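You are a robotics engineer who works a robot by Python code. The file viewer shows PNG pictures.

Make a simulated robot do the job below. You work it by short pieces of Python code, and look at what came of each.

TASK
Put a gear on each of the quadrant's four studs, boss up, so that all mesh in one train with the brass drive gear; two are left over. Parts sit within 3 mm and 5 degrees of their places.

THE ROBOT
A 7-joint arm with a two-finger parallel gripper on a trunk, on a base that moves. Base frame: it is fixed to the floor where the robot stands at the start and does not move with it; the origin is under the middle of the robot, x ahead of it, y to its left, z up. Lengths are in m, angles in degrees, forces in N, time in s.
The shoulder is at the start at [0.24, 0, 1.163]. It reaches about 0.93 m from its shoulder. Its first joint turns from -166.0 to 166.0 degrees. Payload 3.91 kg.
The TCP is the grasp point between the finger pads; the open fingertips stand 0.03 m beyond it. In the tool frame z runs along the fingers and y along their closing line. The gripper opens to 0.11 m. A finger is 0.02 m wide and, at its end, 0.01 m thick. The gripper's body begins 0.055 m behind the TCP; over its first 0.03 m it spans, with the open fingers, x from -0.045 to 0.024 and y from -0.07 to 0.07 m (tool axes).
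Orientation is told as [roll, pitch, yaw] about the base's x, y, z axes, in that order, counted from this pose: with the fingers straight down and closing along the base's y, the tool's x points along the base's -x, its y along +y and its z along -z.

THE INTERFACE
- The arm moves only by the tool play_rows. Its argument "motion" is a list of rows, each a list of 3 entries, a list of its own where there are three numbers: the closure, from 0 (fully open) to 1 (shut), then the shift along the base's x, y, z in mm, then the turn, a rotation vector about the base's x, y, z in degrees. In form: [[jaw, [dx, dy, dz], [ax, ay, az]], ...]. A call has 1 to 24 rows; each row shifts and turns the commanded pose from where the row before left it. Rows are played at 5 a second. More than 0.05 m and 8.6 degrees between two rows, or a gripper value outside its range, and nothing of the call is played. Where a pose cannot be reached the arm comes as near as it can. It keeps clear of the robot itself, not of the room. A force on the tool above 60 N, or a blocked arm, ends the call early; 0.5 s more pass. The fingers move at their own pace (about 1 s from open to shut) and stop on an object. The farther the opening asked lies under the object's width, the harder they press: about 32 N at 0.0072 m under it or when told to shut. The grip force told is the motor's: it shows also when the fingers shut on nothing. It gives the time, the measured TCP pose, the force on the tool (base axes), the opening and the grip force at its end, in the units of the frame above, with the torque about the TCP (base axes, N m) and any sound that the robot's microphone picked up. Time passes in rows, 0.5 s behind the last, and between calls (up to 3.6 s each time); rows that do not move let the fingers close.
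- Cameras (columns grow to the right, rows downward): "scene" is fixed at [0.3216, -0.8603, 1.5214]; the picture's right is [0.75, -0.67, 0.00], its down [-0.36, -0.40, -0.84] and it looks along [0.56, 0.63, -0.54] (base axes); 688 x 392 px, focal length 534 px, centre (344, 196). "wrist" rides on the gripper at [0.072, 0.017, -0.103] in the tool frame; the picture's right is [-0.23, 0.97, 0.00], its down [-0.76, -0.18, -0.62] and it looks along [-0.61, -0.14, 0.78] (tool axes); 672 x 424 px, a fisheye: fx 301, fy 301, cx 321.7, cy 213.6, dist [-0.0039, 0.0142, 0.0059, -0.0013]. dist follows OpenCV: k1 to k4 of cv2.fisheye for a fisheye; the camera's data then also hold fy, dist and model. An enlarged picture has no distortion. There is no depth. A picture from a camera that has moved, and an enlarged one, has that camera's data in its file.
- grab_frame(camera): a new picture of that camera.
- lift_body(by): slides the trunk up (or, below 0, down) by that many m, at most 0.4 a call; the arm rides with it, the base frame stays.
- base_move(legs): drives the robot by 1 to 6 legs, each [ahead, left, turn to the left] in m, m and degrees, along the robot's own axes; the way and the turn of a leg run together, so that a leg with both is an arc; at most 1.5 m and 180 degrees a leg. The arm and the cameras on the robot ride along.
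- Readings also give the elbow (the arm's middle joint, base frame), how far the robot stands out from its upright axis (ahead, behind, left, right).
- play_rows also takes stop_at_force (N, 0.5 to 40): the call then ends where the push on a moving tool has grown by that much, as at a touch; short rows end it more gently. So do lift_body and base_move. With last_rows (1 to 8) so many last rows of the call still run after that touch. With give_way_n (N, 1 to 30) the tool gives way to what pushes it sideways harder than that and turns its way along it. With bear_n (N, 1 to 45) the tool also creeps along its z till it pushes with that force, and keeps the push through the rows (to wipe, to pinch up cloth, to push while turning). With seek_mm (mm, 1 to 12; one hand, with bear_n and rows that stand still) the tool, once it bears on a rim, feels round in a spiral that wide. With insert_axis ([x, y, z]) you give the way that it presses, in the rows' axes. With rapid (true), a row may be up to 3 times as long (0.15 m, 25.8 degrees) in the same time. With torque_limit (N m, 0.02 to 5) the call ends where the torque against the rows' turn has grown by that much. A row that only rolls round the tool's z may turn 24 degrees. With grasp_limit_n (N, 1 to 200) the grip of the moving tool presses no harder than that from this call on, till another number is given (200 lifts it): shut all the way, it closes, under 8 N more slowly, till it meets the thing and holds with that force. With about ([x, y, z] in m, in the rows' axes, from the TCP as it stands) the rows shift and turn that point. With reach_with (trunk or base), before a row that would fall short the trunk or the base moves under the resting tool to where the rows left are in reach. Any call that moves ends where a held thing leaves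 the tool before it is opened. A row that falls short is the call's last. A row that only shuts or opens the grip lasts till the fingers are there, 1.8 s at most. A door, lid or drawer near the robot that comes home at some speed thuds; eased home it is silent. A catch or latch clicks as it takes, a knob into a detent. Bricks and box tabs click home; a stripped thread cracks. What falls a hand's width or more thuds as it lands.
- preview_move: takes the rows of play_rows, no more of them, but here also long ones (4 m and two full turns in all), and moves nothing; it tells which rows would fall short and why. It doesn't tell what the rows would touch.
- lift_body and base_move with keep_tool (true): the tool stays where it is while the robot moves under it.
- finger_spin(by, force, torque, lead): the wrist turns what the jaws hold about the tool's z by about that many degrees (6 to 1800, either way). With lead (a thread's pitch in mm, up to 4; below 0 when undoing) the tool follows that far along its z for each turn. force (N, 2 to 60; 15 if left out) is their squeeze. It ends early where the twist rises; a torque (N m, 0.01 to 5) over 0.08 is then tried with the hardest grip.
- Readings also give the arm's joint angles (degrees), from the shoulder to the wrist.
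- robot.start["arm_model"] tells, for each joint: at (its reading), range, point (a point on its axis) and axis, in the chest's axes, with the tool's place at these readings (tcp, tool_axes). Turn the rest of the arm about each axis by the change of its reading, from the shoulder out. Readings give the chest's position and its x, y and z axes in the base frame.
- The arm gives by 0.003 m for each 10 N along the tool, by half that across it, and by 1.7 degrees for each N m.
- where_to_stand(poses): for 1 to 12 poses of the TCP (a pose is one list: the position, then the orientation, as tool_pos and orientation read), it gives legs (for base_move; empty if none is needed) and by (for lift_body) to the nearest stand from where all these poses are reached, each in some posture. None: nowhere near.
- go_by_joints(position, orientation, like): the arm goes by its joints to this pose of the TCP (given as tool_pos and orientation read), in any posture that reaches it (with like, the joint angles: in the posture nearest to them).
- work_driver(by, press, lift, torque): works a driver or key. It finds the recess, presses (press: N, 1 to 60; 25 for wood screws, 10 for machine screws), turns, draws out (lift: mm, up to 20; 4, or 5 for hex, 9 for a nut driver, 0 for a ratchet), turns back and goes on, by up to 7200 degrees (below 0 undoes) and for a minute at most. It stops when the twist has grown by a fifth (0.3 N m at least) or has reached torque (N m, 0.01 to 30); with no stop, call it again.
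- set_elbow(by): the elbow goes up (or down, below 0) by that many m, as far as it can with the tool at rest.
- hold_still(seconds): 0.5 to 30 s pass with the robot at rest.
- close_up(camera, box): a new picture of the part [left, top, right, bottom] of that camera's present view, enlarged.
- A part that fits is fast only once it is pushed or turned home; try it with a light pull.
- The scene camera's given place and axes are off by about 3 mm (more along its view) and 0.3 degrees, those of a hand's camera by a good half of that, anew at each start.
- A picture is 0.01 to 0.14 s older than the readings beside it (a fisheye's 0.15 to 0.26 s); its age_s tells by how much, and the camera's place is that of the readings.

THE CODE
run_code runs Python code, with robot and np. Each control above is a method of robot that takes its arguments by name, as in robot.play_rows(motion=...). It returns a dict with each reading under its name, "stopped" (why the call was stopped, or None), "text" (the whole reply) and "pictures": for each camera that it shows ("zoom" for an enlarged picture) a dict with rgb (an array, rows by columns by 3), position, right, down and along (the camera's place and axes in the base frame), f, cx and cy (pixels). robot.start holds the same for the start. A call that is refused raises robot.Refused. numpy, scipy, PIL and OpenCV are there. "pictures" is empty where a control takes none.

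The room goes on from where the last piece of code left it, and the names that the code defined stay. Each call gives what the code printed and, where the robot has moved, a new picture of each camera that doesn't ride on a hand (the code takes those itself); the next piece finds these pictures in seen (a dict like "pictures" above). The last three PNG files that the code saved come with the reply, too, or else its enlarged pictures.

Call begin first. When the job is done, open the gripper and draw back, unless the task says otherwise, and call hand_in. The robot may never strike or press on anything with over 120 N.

Request:
begin()

```text
The code runs in /workdir/runs/start0.
time: 0.0
tool_pos: [0.4441, -0.3631, 1.1757]
orientation: [0.0, 0.0, 0.0]
ft_force: [-0.6, 0.3, -0.2]
ft_torque: [-0.01, 0.02, 0.01]
grip_width: 0.1101
finger_force: 0.1
joint angles: [3.8, 102.5, 64.8, 110.1, 68.6, 108.4, 59.8]
elbow: [0.585, -0.0569, 1.2559]
trunk travel left (down, up): [-0.678, 0.005]
robot x, y, heading: [-0.0022, 0.0002, 0.0]
stands out: [0.656, 0.34, 0.34, 0.433]
chest position: [0.141, -0.0008, 1.1622]
chest axes: [[1.0, 0.0, 0.0], [0.0, 1.0, 0.0], [0.0, 0.0, 1.0]]
at 0 s; pictures: scene
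```

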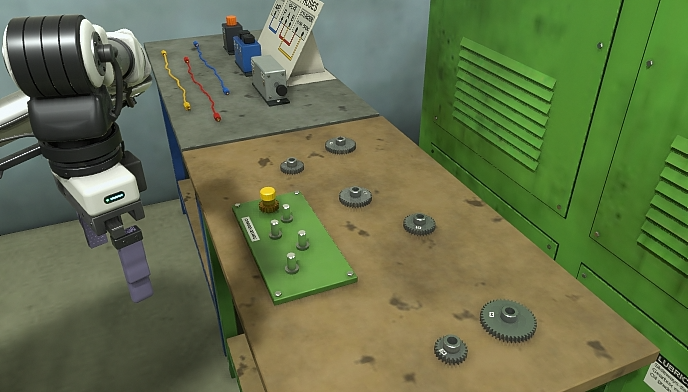

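```python
import numpy as np, cv2
from PIL import Image
print({k:v for k,v in robot.start.items() if k not in('pictures','text')})
p=robot.start['pictures']['scene']
print({k:v for k,v in p.items() if k!='rgb'})
r=robot.close_up(camera='scene',box=[215,170,385,310])
Image.fromarray(r['pictures']['zoom']['rgb']).save('a.png')
print(r['text'])
print({k:v for k,v in r['pictures']['zoom'].items() if k!='rgb'}, r['pictures']['zoom']['rgb'].shape)
r=robot.grab_frame(camera='wrist')
Image.fromarray(r['pictures']['wrist']['rgb']).save('b.png')
print({k:v for k,v in r['pictures']['wrist'].items() if k!='rgb'})
```

```text
{'stopped': None, 'time': 0.0, 'tool_pos': [0.4441, -0.3631, 1.1757], 'orientation': [0.0, 0.0, 0.0], 'ft_force': [-0.6, 0.3, -0.2], 'ft_torque': [-0.01, 0.02, 0.01], 'grip_width': 0.1101, 'finger_force': 0.1, 'joint angles': [3.8, 102.5, 64.8, 110.1, 68.6, 108.4, 59.8], 'elbow': [0.585, -0.0569, 1.2559], 'trunk travel left (down, up)': [-0.678, 0.005], 'robot x, y, heading': [-0.0022, 0.0002, 0.0], 'stands out': [0.656, 0.34, 0.34, 0.433], 'chest position': [0.141, -0.0008, 1.1622], 'chest axes': [[1.0, 0.0, 0.0], [0.0, 1.0, 0.0], [0.0, 0.0, 1.0]], 'arm_model': {'at': [3.8, 102.5, 64.84, 110.13, 68.61, 108.36, 59.8], 'range': [[-164.0, 164.0], [-66.0, 124.0], [-147.0, 147.0], [2.0, 147.0], [-164.0, 164.0], [-115.0, 115.0], [-172.0, 172.0]], 'point': [[0.1, 0.0, 0.1], [0.1, 0.0, 0.0], [0.2052, -0.007, 0.0234], [0.4453, -0.055, 0.0926], [0.4207, -0.1625, 0.1411], [0.3038, -0.3632, 0.2182], [0.3038, -0.3632, 0.1482]], 'axis': [[0.0, 0.0, -1.0], [-0.0663, -0.9978, 0.0], [0.9741, -0.0647, 0.2165], [0.1673, -0.4371, -0.8837], [-0.4778, -0.82, 0.3152], [0.864, -0.5034, 0.0], [-0.0001, -0.0001, -1.0]], 'slides': [False, False, False, False, False, False, False], 'tcp':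 [0.3037, -0.3632, 0.0132], 'tool_axes': [[-1.0, 0.0005, 0.0001], [0.0005, 1.0, -0.0001], [-0.0001, -0.0001, -1.0]]}}
{'position': array([ 0.3216, -0.8603,  1.5214]), 'right': array([ 0.7456, -0.6664,  0.    ]), 'down': array([-0.3569, -0.3993, -0.8445]), 'along': array([ 0.5628,  0.6297, -0.5356]), 'f': 534.3, 'cx': 344.0, 'cy': 196.0, 'age_s': 0.088}
2.80 times; it has an f, cx and cy of its own
{'position': array([ 0.3216, -0.8603,  1.5214]), 'right': array([ 0.7456, -0.6664,  0.    ]), 'down': array([-0.3569, -0.3993, -0.8445]), 'along': array([ 0.5628,  0.6297, -0.5356]), 'f': 1496.1, 'cx': 467.2, 'cy': 72.8, 'age_s': 0.088} (392, 688, 3)
{'position': array([ 0.3706, -0.346 ,  1.2794]), 'right': array([ 2.259e-01,  9.741e-01, -7.000e-04]), 'down': array([ 0.7627, -0.1764,  0.6222]), 'along': array([ 0.6061, -0.141 , -0.7828]), 'f': 301.0, 'cx': 321.7, 'cy': 213.6, 'fy': 301.0, 'dist': array([-0.0039,  0.0142,  0.0059, -0.0013]), 'model': 'fisheye', 'age_s': 0.179}
at 0 s; pictures: a.png, b.png
```

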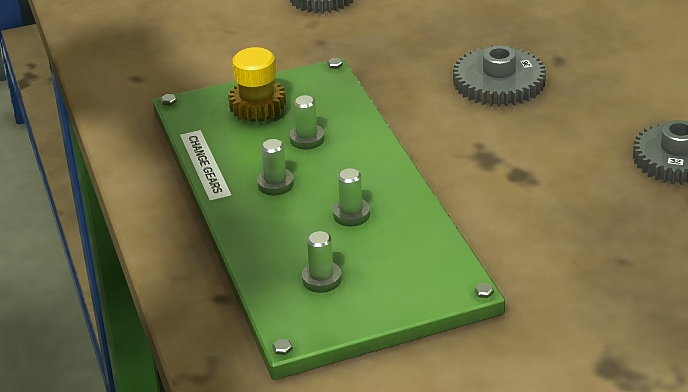

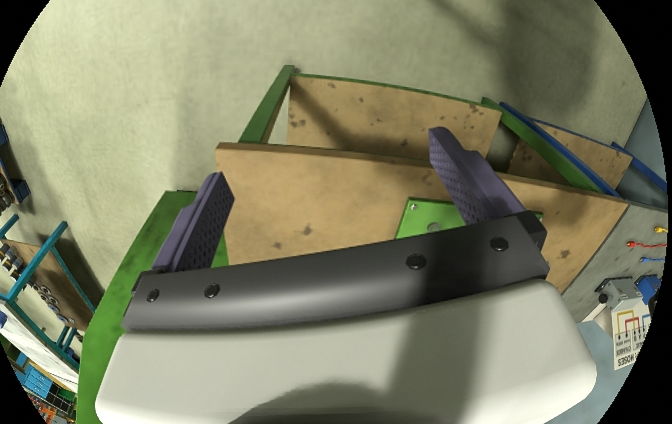

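```python
def zoom(cam,box,name=None):
    r=robot.close_up(camera=cam,box=box); p=r['pictures']['zoom']
    if name: Image.fromarray(p['rgb']).save(name)
    return p
Z={}
cs={'g1':(340,145),'g2':(292,166),'g3':(355,197),'g4':(420,224),'g5':(508,320),'g6':(451,349)}
ims=[]
for k,(u,v) in cs.items():
    Z[k]=zoom('scene',[u-57,v-33,u+57,v+33]); ims.append(Z[k]['rgb'][:,120:568])
Image.fromarray(np.vstack([np.hstack(ims[:3]),np.hstack(ims[3:])])).save('a.png')
Z['q1']=zoom('scene',[225,178,339,244],'b.png')
Z['q2']=zoom('scene',[235,218,349,284],'c.png')
```

```text
at 0 s; pictures: a.png, b.png, c.png
```

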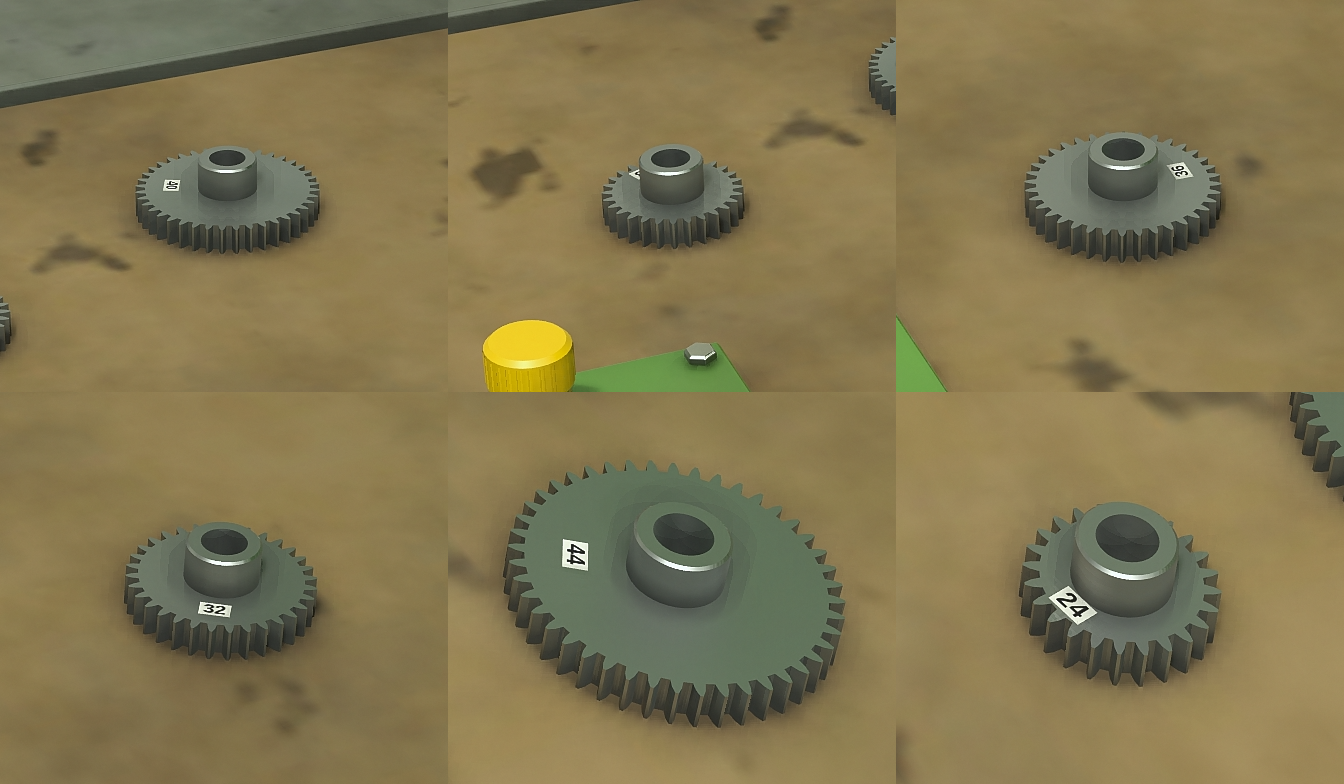

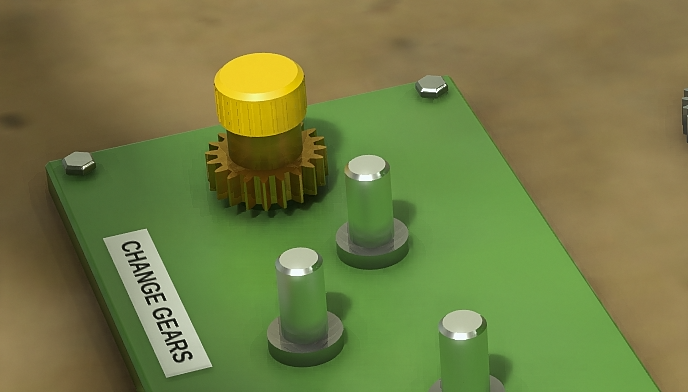

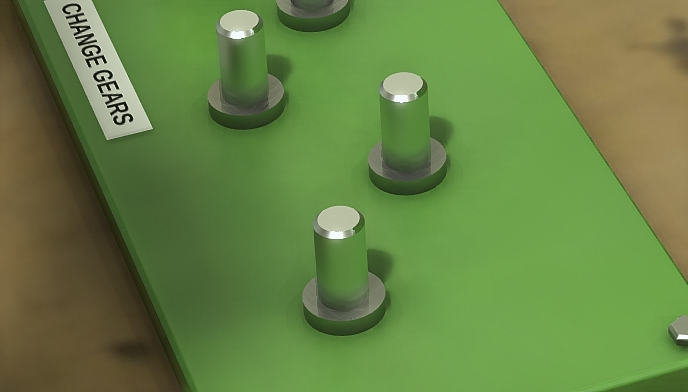

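```python
def ray(p,u,v):
    if p.get('model')=='fisheye':
        x=(u-p['cx'])/p['f']; y=(v-p['cy'])/p['fy']; td=np.hypot(x,y); k=p['dist']; t=td
        for _ in range(20):
            t=td/(1+k[0]*t**2+k[1]*t**4+k[2]*t**6+k[3]*t**8)
        s=np.sin(t)/max(td,1e-9); d=p['right']*x*s+p['down']*y*s+p['along']*np.cos(t)
    else:
        d=p['along']+p['right']*(u-p['cx'])/p['f']+p['down']*(v-p['cy'])/p['f']
    return np.array(p['position']),d/np.linalg.norm(d)
def proj(p,X):
    X=np.asarray(X,float)-p['position']; x=X@p['right']; y=X@p['down']; z=X@p['along']
    if p.get('model')=='fisheye':
        r=np.hypot(x,y); t=np.arctan2(r,z); k=p['dist']; td=t*(1+k[0]*t**2+k[1]*t**4+k[2]*t**6+k[3]*t**8)
        return np.stack([p['cx']+p['f']*td*x/r,p['cy']+p['fy']*td*y/r],-1)
    return np.stack([p['cx']+p['f']*x/z,p['cy']+p['f']*y/z],-1)
def atz(p,u,v,z):
    o,d=ray(p,u,v); return o+d*(z-o[2])/d[2]
def tri(rs):
    A=np.zeros((3,3));b=np.zeros(3)
    for o,d in rs:
        M=np.eye(3)-np.outer(d,d);A+=M;b+=M@o
    X=np.linalg.solve(A,b)
    return X,[np.linalg.norm(np.cross(X-o,d)) for o,d in rs]
np.set_printoptions(precision=4,suppress=True)
S0=robot.start['pictures']['scene']; W0=r['pictures']['wrist']
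print(tri([ray(S0,278.5,294),ray(W0,413,206)]))
X,_=tri([ray(S0,278.5,294),ray(W0,413,206)])
for k,(u,v) in cs.items(): print(k,atz(S0,u,v,X[2]-0.005))
for u,v in [(269,206),(286.5,218),(275,235),(302,245),(292,268)]: print(atz(S0,u,v,X[2]))
for u,v in [(183,151),(382,115),(659,352),(268,390)]: print(atz(S0,u,v,X[2]-0.015))
```

```text
(array([ 0.7035, -0.2606,  0.8732]), [np.float64(0.000769899230504316), np.float64(0.0007698992305043297)])
g1 [1.1705 0.1056 0.8682]
g2 [1.0044 0.099  0.8682]
g3 [ 1.0238 -0.1122  0.8682]
g4 [ 1.054  -0.2813  0.8682]
g5 [ 0.9545 -0.5634  0.8682]
g6 [ 0.8341 -0.5394  0.8682]
[ 0.8523 -0.0189  0.8732]
[ 0.8533 -0.0819  0.8732]
[ 0.7996 -0.1151  0.8732]
[ 0.8201 -0.1778  0.8732]
[ 0.7629 -0.2207  0.8732]
[0.8473 0.3736 0.8582]
[1.4117 0.1857 0.8582]
[ 1.0832 -0.7584  0.8582]
[ 0.5792 -0.404   0.8582]
at 0 s; pictures: none, as the robot has not moved
```

```python
zc=0.876
C=[atz(Z['q1'],372,241,zc),atz(Z['q1'],305,334,zc),atz(Z['q2'],407,160,zc),atz(Z['q2'],344,296,zc)]
for z in (0.90,0.905,0.91):
    T=[atz(Z['q1'],367,166,z),atz(Z['q1'],299,260,z),atz(Z['q2'],403,84,z),atz(Z['q2'],339,218,z)]
    print(z,np.array(T),[np.linalg.norm(T[i]-T[i+1]) for i in range(3)])
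print(np.array(C),[np.linalg.norm(C[i]-C[i+1]) for i in range(3)])
for z in (0.886,0.888,0.89):
    D=atz(Z['q1'],266.5,156,z);print(D,np.linalg.norm((D-C[0])[:2]))
poses=[[1.17,0.1,0.9,0,0,0],[1.0,0.1,0.9,0,0,0],[1.054,-0.28,0.9,0,0,0],[0.76,-0.22,0.92,0,0,0],[0.85,-0.08,1.0,0,0,0],[0.955,-0.563,0.9,0,0,0]]
print(robot.where_to_stand(poses=poses)['text'])
print(robot.where_to_stand(poses=poses[:5])['text'])
```

```text
0.9 [[ 0.857  -0.0772  0.9   ]
 [ 0.8052 -0.1086  0.9   ]
 [ 0.8248 -0.1735  0.9   ]
 [ 0.7665 -0.2158  0.9   ]] [np.float64(0.06059546280714054), np.float64(0.06778294107105523), np.float64(0.07208115068639277)]
0.905 [[ 0.8527 -0.0835  0.905 ]
 [ 0.8013 -0.1146  0.905 ]
 [ 0.8207 -0.179   0.905 ]
 [ 0.7629 -0.221   0.905 ]] [np.float64(0.06010789068928468), np.float64(0.06723753600933127), np.float64(0.07150116073880347)]
0.91 [[ 0.8484 -0.0898  0.91  ]
 [ 0.7974 -0.1207  0.91  ]
 [ 0.8167 -0.1845  0.91  ]
 [ 0.7593 -0.2262  0.91  ]] [np.float64(0.05962031857142858), np.float64(0.06669213094760727), np.float64(0.07092117079121424)]
[[ 0.8501 -0.0873  0.876 ]
 [ 0.7998 -0.1168  0.876 ]
 [ 0.819  -0.1814  0.876 ]
 [ 0.7613 -0.2231  0.876 ]] [np.float64(0.05833984940081574), np.float64(0.06742841225644078), np.float64(0.07115446269719572)]
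[ 0.8457 -0.0298  0.886 ] 0.05760358244659316
[ 0.8441 -0.0324  0.888 ] 0.0551531745475073
[ 0.8424 -0.0351  0.89  ] 0.0527700845495455
legs: [[0.375, 0.075, 0.0], [0.0, 0.0, -15.0]]
by: -0.1
legs: [[0.375, 0.075, 0.0]]
by: 0.0
at 0 s; pictures: scene
```

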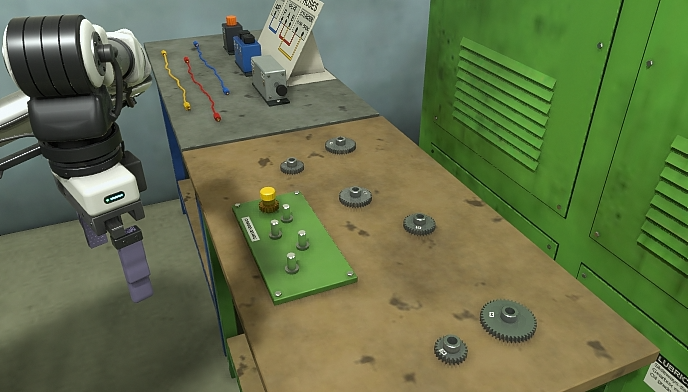

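```python
poses=[[1.004,0.1,0.9,0,0,-19],[1.024,-0.11,0.9,0,0,-19],[0.76,-0.22,0.92,0,0,-19],[0.85,-0.08,1.0,0,0,-19],[0.955,-0.563,0.9,0,0,-19],[0.834,-0.54,0.9,0,0,-19]]
print(robot.where_to_stand(poses=poses)['text'])
r=robot.base_move(legs=[[0.22,0.0,0],[0,0,-19]])
print(r['text'])
print(robot.where_to_stand(poses=poses)['text'])
```

```text
legs: [[0.3, -0.15, 0.0]]
by: -0.2
time: 2.9
tool_pos: [0.525, -0.4874, 1.1749]
orientation: [0.0, 0.1, -19.1]
ft_force: [-0.3, 0.3, -0.4]
ft_torque: [-0.01, -0.02, 0.01]
grip_width: 0.1101
finger_force: 0.1
joint angles: [3.8, 102.5, 64.9, 110.1, 68.6, 108.4, 59.8]
elbow: [0.759, -0.246, 1.2549]
trunk travel left (down, up): [-0.678, 0.005]
robot x, y, heading: [0.2213, 0.0025, -19.0]
stands out: [0.656, 0.34, 0.34, 0.433]
chest position: [0.3558, -0.0464, 1.162]
chest axes: [[0.945, -0.3271, 0.0], [0.3271, 0.945, -0.0003], [0.0001, 0.0003, 1.0]]
legs: [[0.075, -0.075, 0.0]]
by: -0.1
at 3 s; pictures: scene
```

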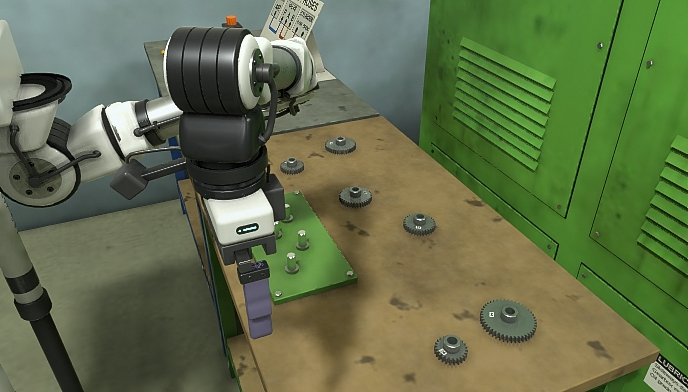

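```python
r=robot.base_move(legs=[[0.05,-0.09,0]])
print(r['text'])
print(robot.where_to_stand(poses=poses)['text'])
from scipy.spatial.transform import Rotation as Rot
R0=np.diag([-1.,1,-1])
def Rof(o): return Rot.from_euler('xyz',o,degrees=True)
def state():
    return robot.hold_still(seconds=0.5)
for P in poses:
    dp=(np.array(P[:3])-r['tool_pos'])*1000
    rv=(Rof(P[3:])*Rof(r['orientation']).inv()).as_rotvec(degrees=True)
    print(P,robot.preview_move(motion=[[0,[dp[0],dp[1],0],list(rv)],[0,[0,0,dp[2]],[0,0,0]]])['text'])
```

```text
time: 4.5
tool_pos: [0.5419, -0.5907, 1.1759]
orientation: [0.0, 0.1, -19.1]
ft_force: [0.0, 0.4, 0.1]
ft_torque: [-0.04, 0.01, 0.02]
grip_width: 0.1101
finger_force: 0.1
joint angles: [3.8, 102.5, 64.8, 110.1, 68.6, 108.4, 59.8]
elbow: [0.7778, -0.3448, 1.255]
trunk travel left (down, up): [-0.678, 0.005]
robot x, y, heading: [0.2398, -0.1003, -19.4]
stands out: [0.656, 0.34, 0.34, 0.434]
chest position: [0.3754, -0.1477, 1.1622]
chest axes: [[0.945, -0.3272, -0.0002], [0.3272, 0.945, 0.0004], [0.0001, -0.0004, 1.0]]
legs: [[0.075, 0.0, 0.0]]
by: -0.2
[1.004, 0.1, 0.9, 0, 0, -19] would fall short: row 1, 2 (row 1: joint 6, 7 at its end (1 is at the shoulder); short by 0.099 m and 0.0 degrees; another posture of the arm reaches the last pose; with reach_with the robot looks for a place from which the rows are in reach)
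[1.024, -0.11, 0.9, 0, 0, -19] every row is in reach
[0.76, -0.22, 0.92, 0, 0, -19] every row is in reach
[0.85, -0.08, 1.0, 0, 0, -19] every row is in reach
[0.955, -0.563, 0.9, 0, 0, -19] every row is in reach
[0.834, -0.54, 0.9, 0, 0, -19] every row is in reach
at 5 s; pictures: scene
```

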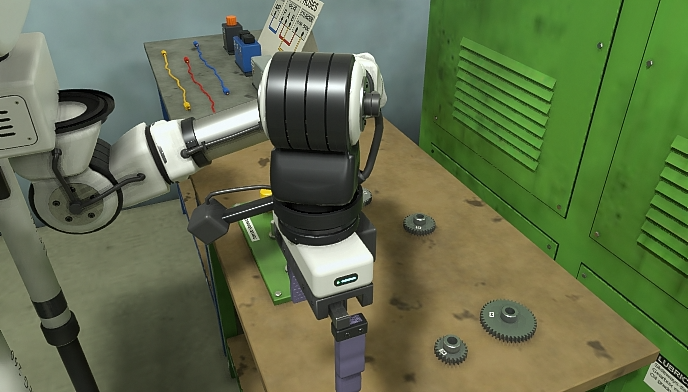

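```python
last=r
JAW=0.0
def play(rows,**kw):
    global last
    last=robot.play_rows(motion=[[float(a),[float(x) for x in b],[float(x) for x in c]] for a,b,c in rows],**kw)
    return last
def brief(r=None):
    r=r or last
    print('t',r['time'],'pos',r['tool_pos'],'ori',r['orientation'],'F',r['ft_force'],'T',r['ft_torque'],'w',r['grip_width'],'ff',r['finger_force'],'stop',r['stopped'])
def rows_to(pos=None,ori=None,step=25,astep=6,jaw=None):
    jaw=JAW if jaw is None else jaw
    dp=np.zeros(3) if pos is None else (np.array(pos)-last['tool_pos'])*1000
    rv=np.zeros(3) if ori is None else (Rof(ori)*Rof(last['orientation']).inv()).as_rotvec(degrees=True)
    n=int(max(1,np.ceil(np.linalg.norm(dp)/step),np.ceil(np.linalg.norm(rv)/astep)))
    return [[jaw,dp/n,rv/n]]*n
def goto(pos=None,ori=None,step=25,astep=6,**kw):
    rows=rows_to(pos,ori,step,astep)
    for i in range(0,len(rows),24):
        r=play(rows[i:i+24],**kw)
        if r['stopped']: print('STOPPED',r['text']);break
    brief(); return r
def wrist(name=None):
    p=robot.grab_frame(camera='wrist')['pictures']['wrist']
    if name: Image.fromarray(p['rgb']).save(name)
    return p
goto([0.80,-0.16,1.15],[0,0,-19],step=35)
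goto([0.80,-0.16,1.02],[0,0,-19])
print(last['text'])
W1=wrist('a.png')
```

```text
t 8.0 pos [0.8012, -0.1594, 1.1484] ori [-0.2, 0.1, -19.2] F [-0.1, 0.4, -0.2] T [-0.01, 0.03, 0.0] w 0.1101 ff 0.2 stop None
t 9.8 pos [0.8003, -0.1596, 1.0215] ori [0.3, -0.1, -18.5] F [0.2, 0.2, 0.0] T [-0.01, -0.01, -0.03] w 0.1101 ff 0.1 stop None
time: 9.8
tool_pos: [0.8003, -0.1596, 1.0215]
orientation: [0.3, -0.1, -18.5]
ft_force: [0.2, 0.2, 0.0]
ft_torque: [-0.01, -0.01, -0.03]
grip_width: 0.1101
finger_force: 0.1
joint angles: [-91.2, 96.9, 81.2, 135.8, 79.2, 91.4, 134.3]
elbow: [0.6125, 0.1491, 1.2109]
joints allow a turn about the tool's z of: [40.0, -150.0]
trunk travel left (down, up): [-0.678, 0.005]
robot x, y, heading: [0.2399, -0.1007, -19.4]
stands out: [0.597, 0.34, 0.429, 0.34]
chest position: [0.3746, -0.1477, 1.1632]
chest axes: [[0.945, -0.3271, 0.0], [0.3271, 0.945, 0.0], [0.0, 0.0, 1.0]]
at 10 s; pictures: scene, a.png
```

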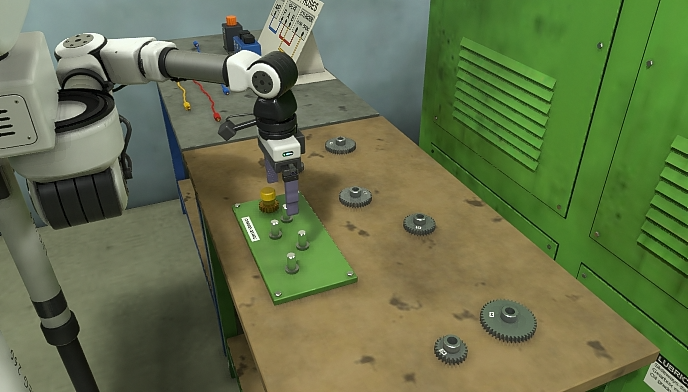

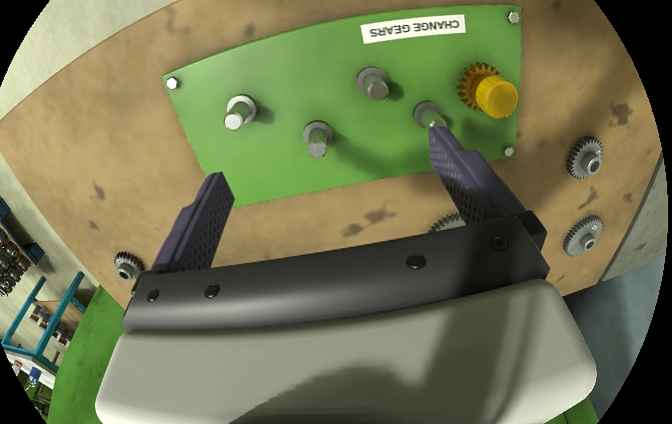

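```python
def zoom_at(cam,p,X,hw=56,name=None):
    u,v=proj(p,X); H,Wd=p['rgb'].shape[:2]; hh=hw*H/Wd
    u=min(max(u,hw),Wd-hw); v=min(max(v,hh),H-hh)
    return zoom(cam,[int(round(x)) for x in (u-hw,v-hh,u+hw,v+hh)],name)
def cam(p): return {k:v for k,v in p.items() if k!='rgb'}
ST=[np.array(x) for x in ([0.8527,-0.0835,0.905],[0.8013,-0.1146,0.905],[0.8207,-0.179,0.905],[0.7629,-0.221,0.905])]
DR=np.array([0.844,-0.032,0.9])
def mosaic(ims,n,name):
    ims=list(ims)
    while len(ims)%n: ims.append(np.zeros_like(ims[0]))
    Image.fromarray(np.vstack([np.hstack(ims[i:i+n]) for i in range(0,len(ims),n)])).save(name)
robot.hold_still(seconds=0.5); W1=wrist()
V1=[zoom_at('wrist',W1,s-[0,0,0.01]) for s in ST]+[zoom_at('wrist',W1,DR)]
mosaic([v['rgb'] for v in V1[:4]],2,'a.png'); Image.fromarray(V1[4]['rgb']).save('b.png')
print(cam(W1));print(cam(V1[0]))
for v,s in zip(V1,ST+[DR]): print(proj(v,s))
```

```text
{'position': array([ 0.7368, -0.1221,  1.1245]), 'right': array([0.5263, 0.8502, 0.0072]), 'down': array([ 0.6626, -0.4154,  0.6232]), 'along': array([ 0.5328, -0.3233, -0.7821]), 'f': 301.0, 'cx': 321.7, 'cy': 213.6, 'fy': 301.0, 'dist': array([-0.0039,  0.0142,  0.0059, -0.0013]), 'model': 'fisheye', 'age_s': 0.2}
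{'position': array([ 0.7368, -0.1221,  1.1245]), 'right': array([0.5263, 0.8502, 0.0072]), 'down': array([ 0.6626, -0.4154,  0.6232]), 'along': array([ 0.5328, -0.3233, -0.7821]), 'f': 1390.1, 'cx': -262.2, 'cy': 862.5, 'age_s': 0.2}
[318.1148 384.1352]
[325.1401 382.3797]
[335.2096 376.1673]
[354.1394 385.2412]
[281.2699 375.6406]
at 10 s; pictures: scene, a.png, b.png
```

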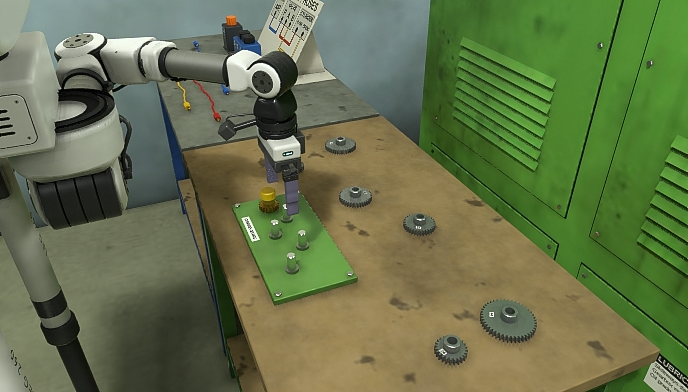

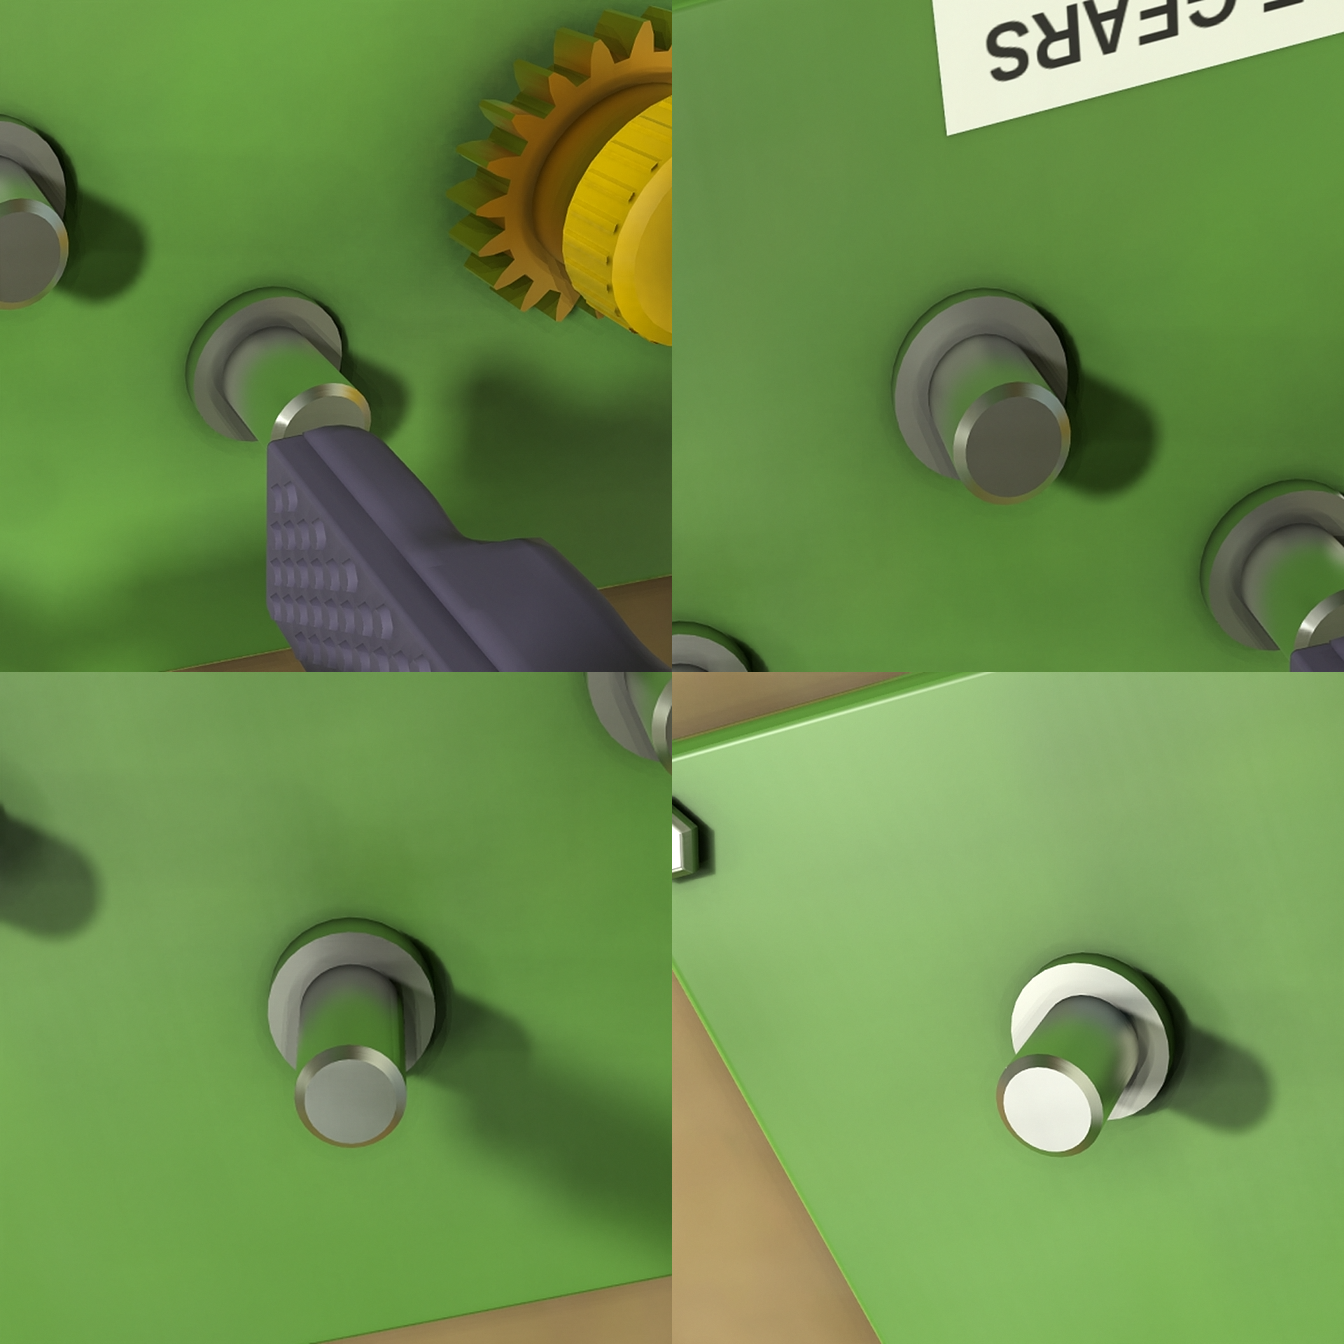

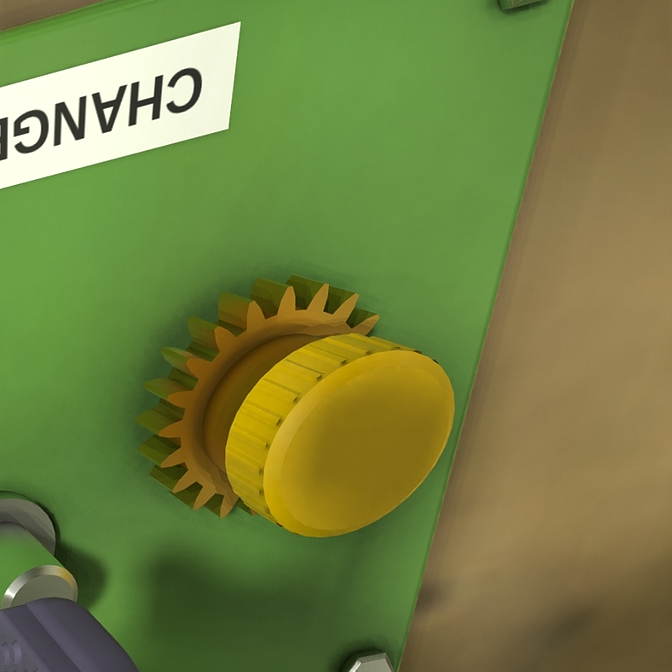

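```python
def ortho(p,c,z,half=0.02,n=400):
    # image right = +y, image down = +x
    g=(np.arange(n)-(n-1)/2)*(2*half/n)
    X=np.stack([c[0]+g[:,None]+0*g[None,:],c[1]+g[None,:]+0*g[:,None],np.full((n,n),z)],-1)
    uv=proj(p,X).astype(np.float32)
    return cv2.remap(p['rgb'],uv[...,0]-0.5,uv[...,1]-0.5,cv2.INTER_CUBIC)
def settle():
    global last
    last=robot.hold_still(seconds=0.5); return last
VIEWS=[dict(st=dict(last),z=V1,w=W1)]
def view_all():
    s=settle(); W=wrist()
    V=[zoom_at('wrist',W,x-[0,0,0.01]) for x in ST]+[zoom_at('wrist',W,DR)]
    VIEWS.append(dict(st=s,z=V,w=W)); return W
ws=[]
for P,O in [([0.87,-0.09,1.02],[0,0,-19]),([0.85,-0.21,1.02],[0,0,-19]),([0.81,-0.20,1.02],[0,0,-80]),([0.78,-0.14,1.03],[0,0,-130])]:
    goto(P,O); ws.append(view_all()['rgb']); print(last['joint angles'])
mosaic(ws,2,'a.png')
mosaic([ortho(v['z'][i],(ST+[DR])[i],0.905,0.025,260) for v in VIEWS for i in range(5)],5,'b.png')
```

```text
t 11.6 pos [0.8707, -0.0897, 1.0203] ori [0.0, -0.1, -19.3] F [0.9, -0.7, -0.2] T [0.01, 0.01, 0.0] w 0.1101 ff 0.0 stop None
[-92.8, 95.5, 83.2, 121.2, 81.8, 92.8, 151.2]
t 13.5 pos [0.8488, -0.2099, 1.0204] ori [-0.3, 0.2, -19.1] F [-0.3, -0.6, -0.5] T [0.02, 0.01, 0.0] w 0.1101 ff 0.0 stop None
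[-78.7, 97.3, 83.3, 126.7, 80.0, 90.8, 131.6]
t 16.1 pos [0.8203, -0.2026, 1.02] ori [0.0, -0.3, -64.3] F [-0.7, 0.1, -0.1] T [0.01, -0.01, 0.04] w 0.1101 ff 0.1 stop None
[-77.4, 75.3, 72.1, 132.2, 89.4, 112.8, 172.4]
t 17.3 pos [0.8198, -0.2028, 1.0203] ori [0.1, -0.2, -64.6] F [-0.3, -0.4, -0.2] T [-0.01, 0.02, 0.01] w 0.1101 ff 0.2 stop None
[-76.8, 74.4, 71.0, 132.2, 89.5, 114.2, 172.6]
at 18 s; pictures: scene, a.png, b.png
```

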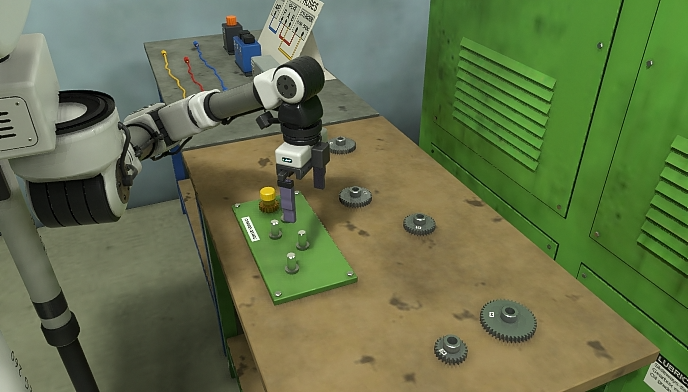

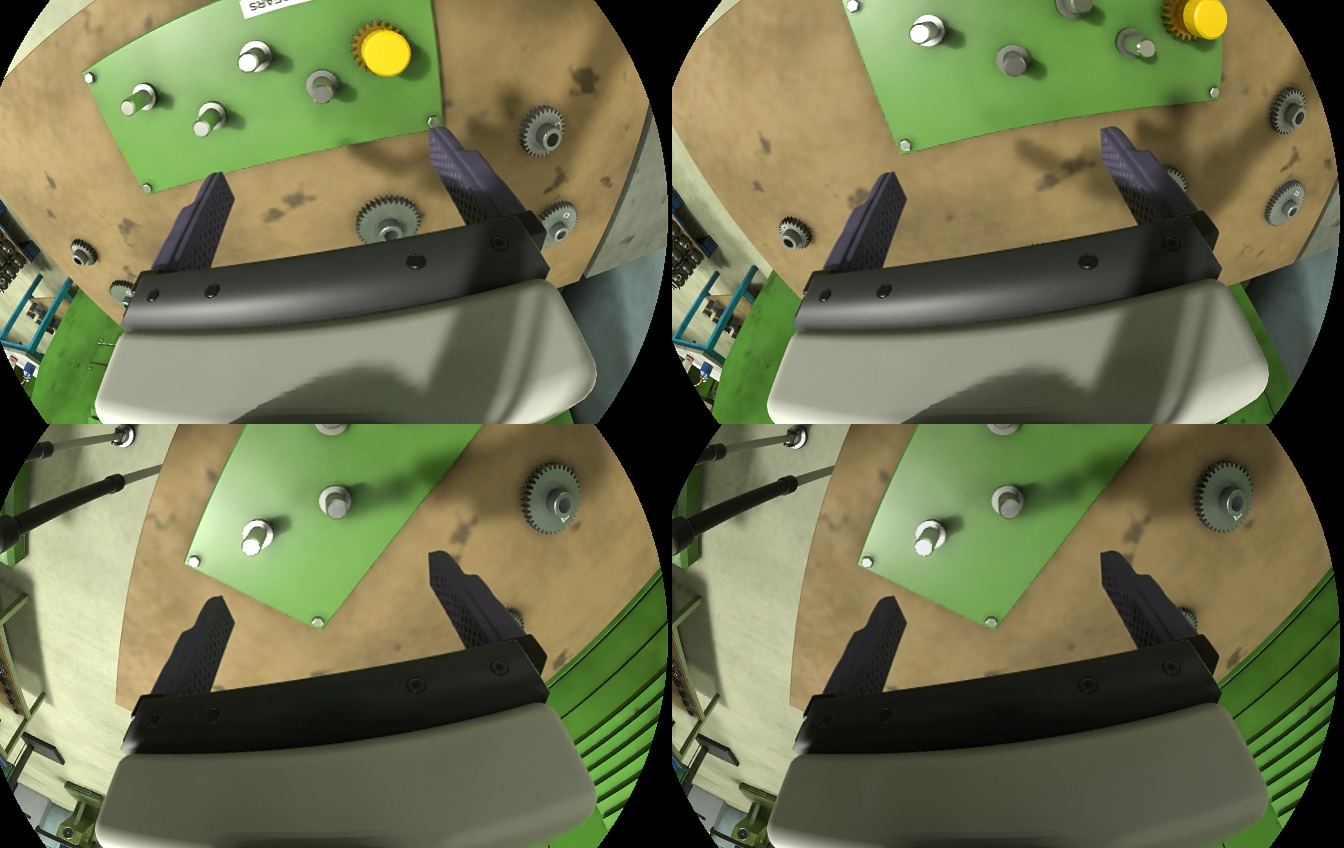

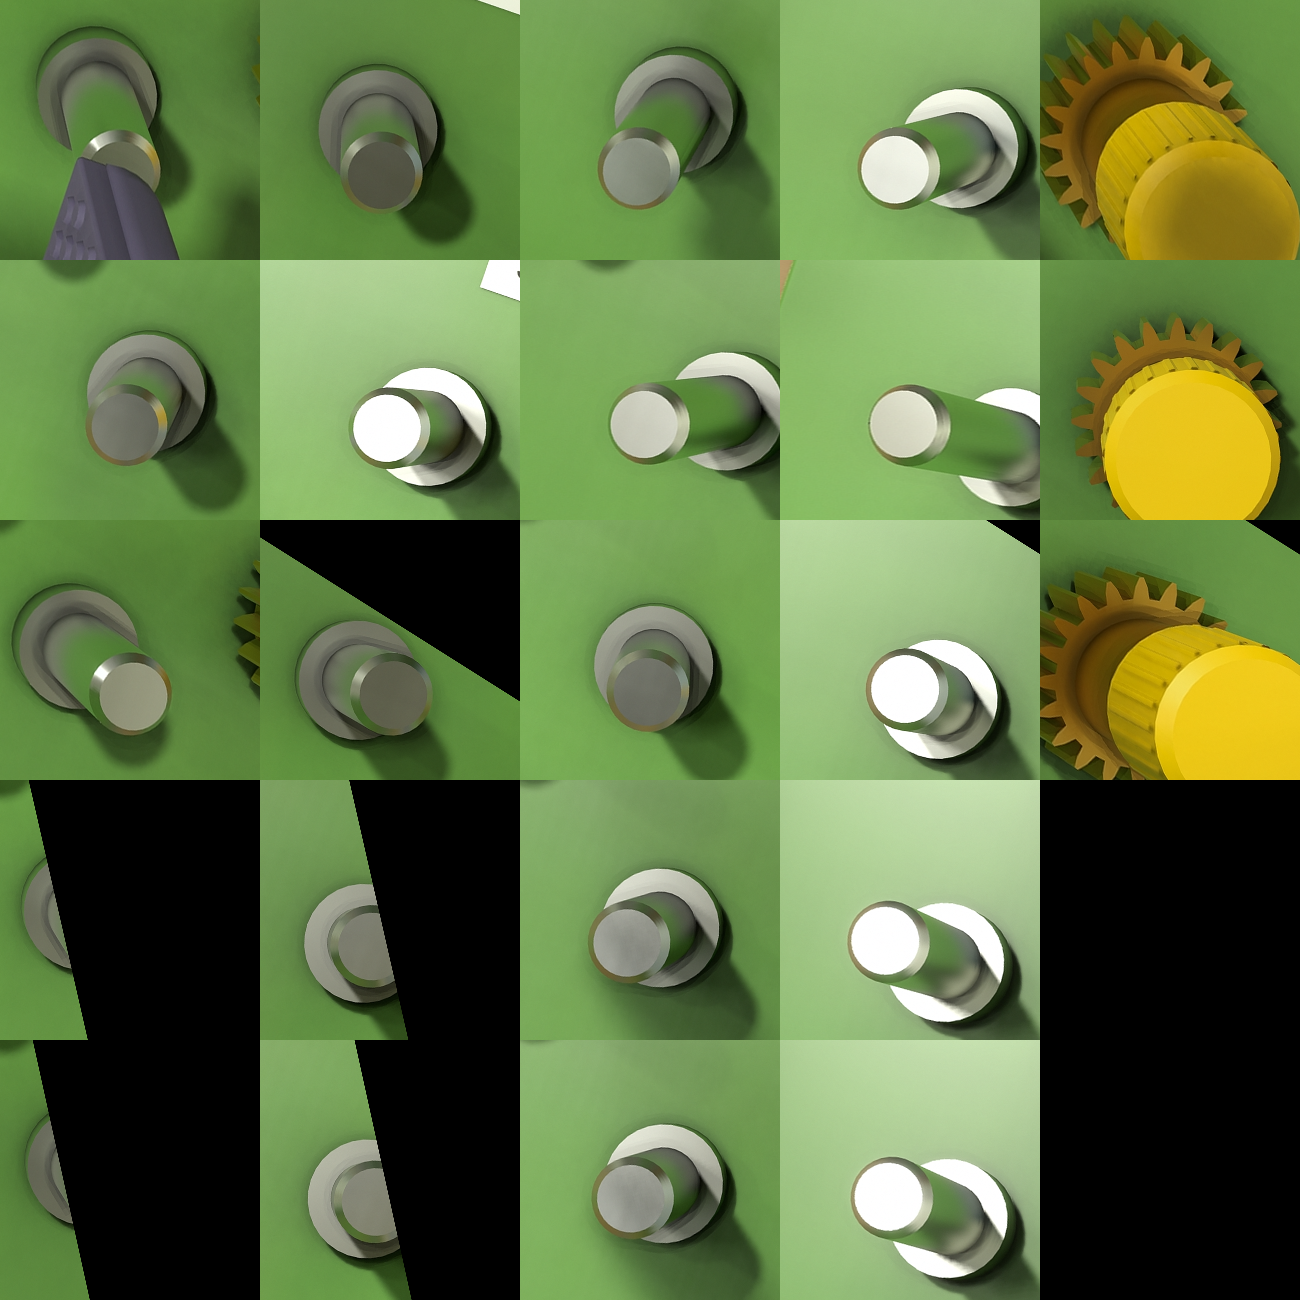

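```python
VIEWS.pop()
ws=[]
for P,O in [([0.84,-0.15,1.02],[0,0,-19]),([0.84,-0.10,1.02],[0,0,30]),([0.81,-0.12,1.02],[0,0,80]),([0.78,-0.14,1.02],[0,0,130])]:
    r=goto(P,O); ws.append(view_all()['rgb']); print(last['joint angles'])
mosaic(ws,2,'a.png')
mosaic([ortho(v['z'][i],(ST+[DR])[i],0.905,0.025,260) for v in VIEWS[4:] for i in range(5)],5,'b.png')
```

```text
t 19.8 pos [0.8394, -0.1503, 1.0188] ori [0.2, 0.2, -18.6] F [-0.1, 0.0, 0.5] T [-0.01, 0.05, -0.01] w 0.1101 ff 0.1 stop None
[-87.7, 92.8, 80.3, 128.3, 81.8, 96.1, 138.5]
t 22.4 pos [0.8407, -0.0989, 1.0191] ori [0.1, 0.2, 30.1] F [-0.4, -0.1, -1.3] T [-0.01, -0.01, 0.04] w 0.1101 ff 0.1 stop None
[-95.1, 94.9, 81.5, 126.6, 80.8, 94.1, 98.9]
t 25.2 pos [0.8103, -0.1207, 1.0196] ori [-0.5, 0.1, 80.2] F [0.2, -0.3, 0.5] T [0.01, 0.0, -0.02] w 0.1101 ff 0.2 stop None
[-96.8, 99.0, 81.9, 133.3, 78.3, 89.3, 43.7]
t 27.8 pos [0.7781, -0.1402, 1.0202] ori [0.1, 0.0, 130.3] F [0.0, 0.0, 0.0] T [-0.02, 0.05, 0.03] w 0.1101 ff 0.1 stop None
[-97.9, 103.5, 82.6, 138.9, 75.3, 84.6, -10.3]
at 28 s; pictures: scene, a.png, b.png
```

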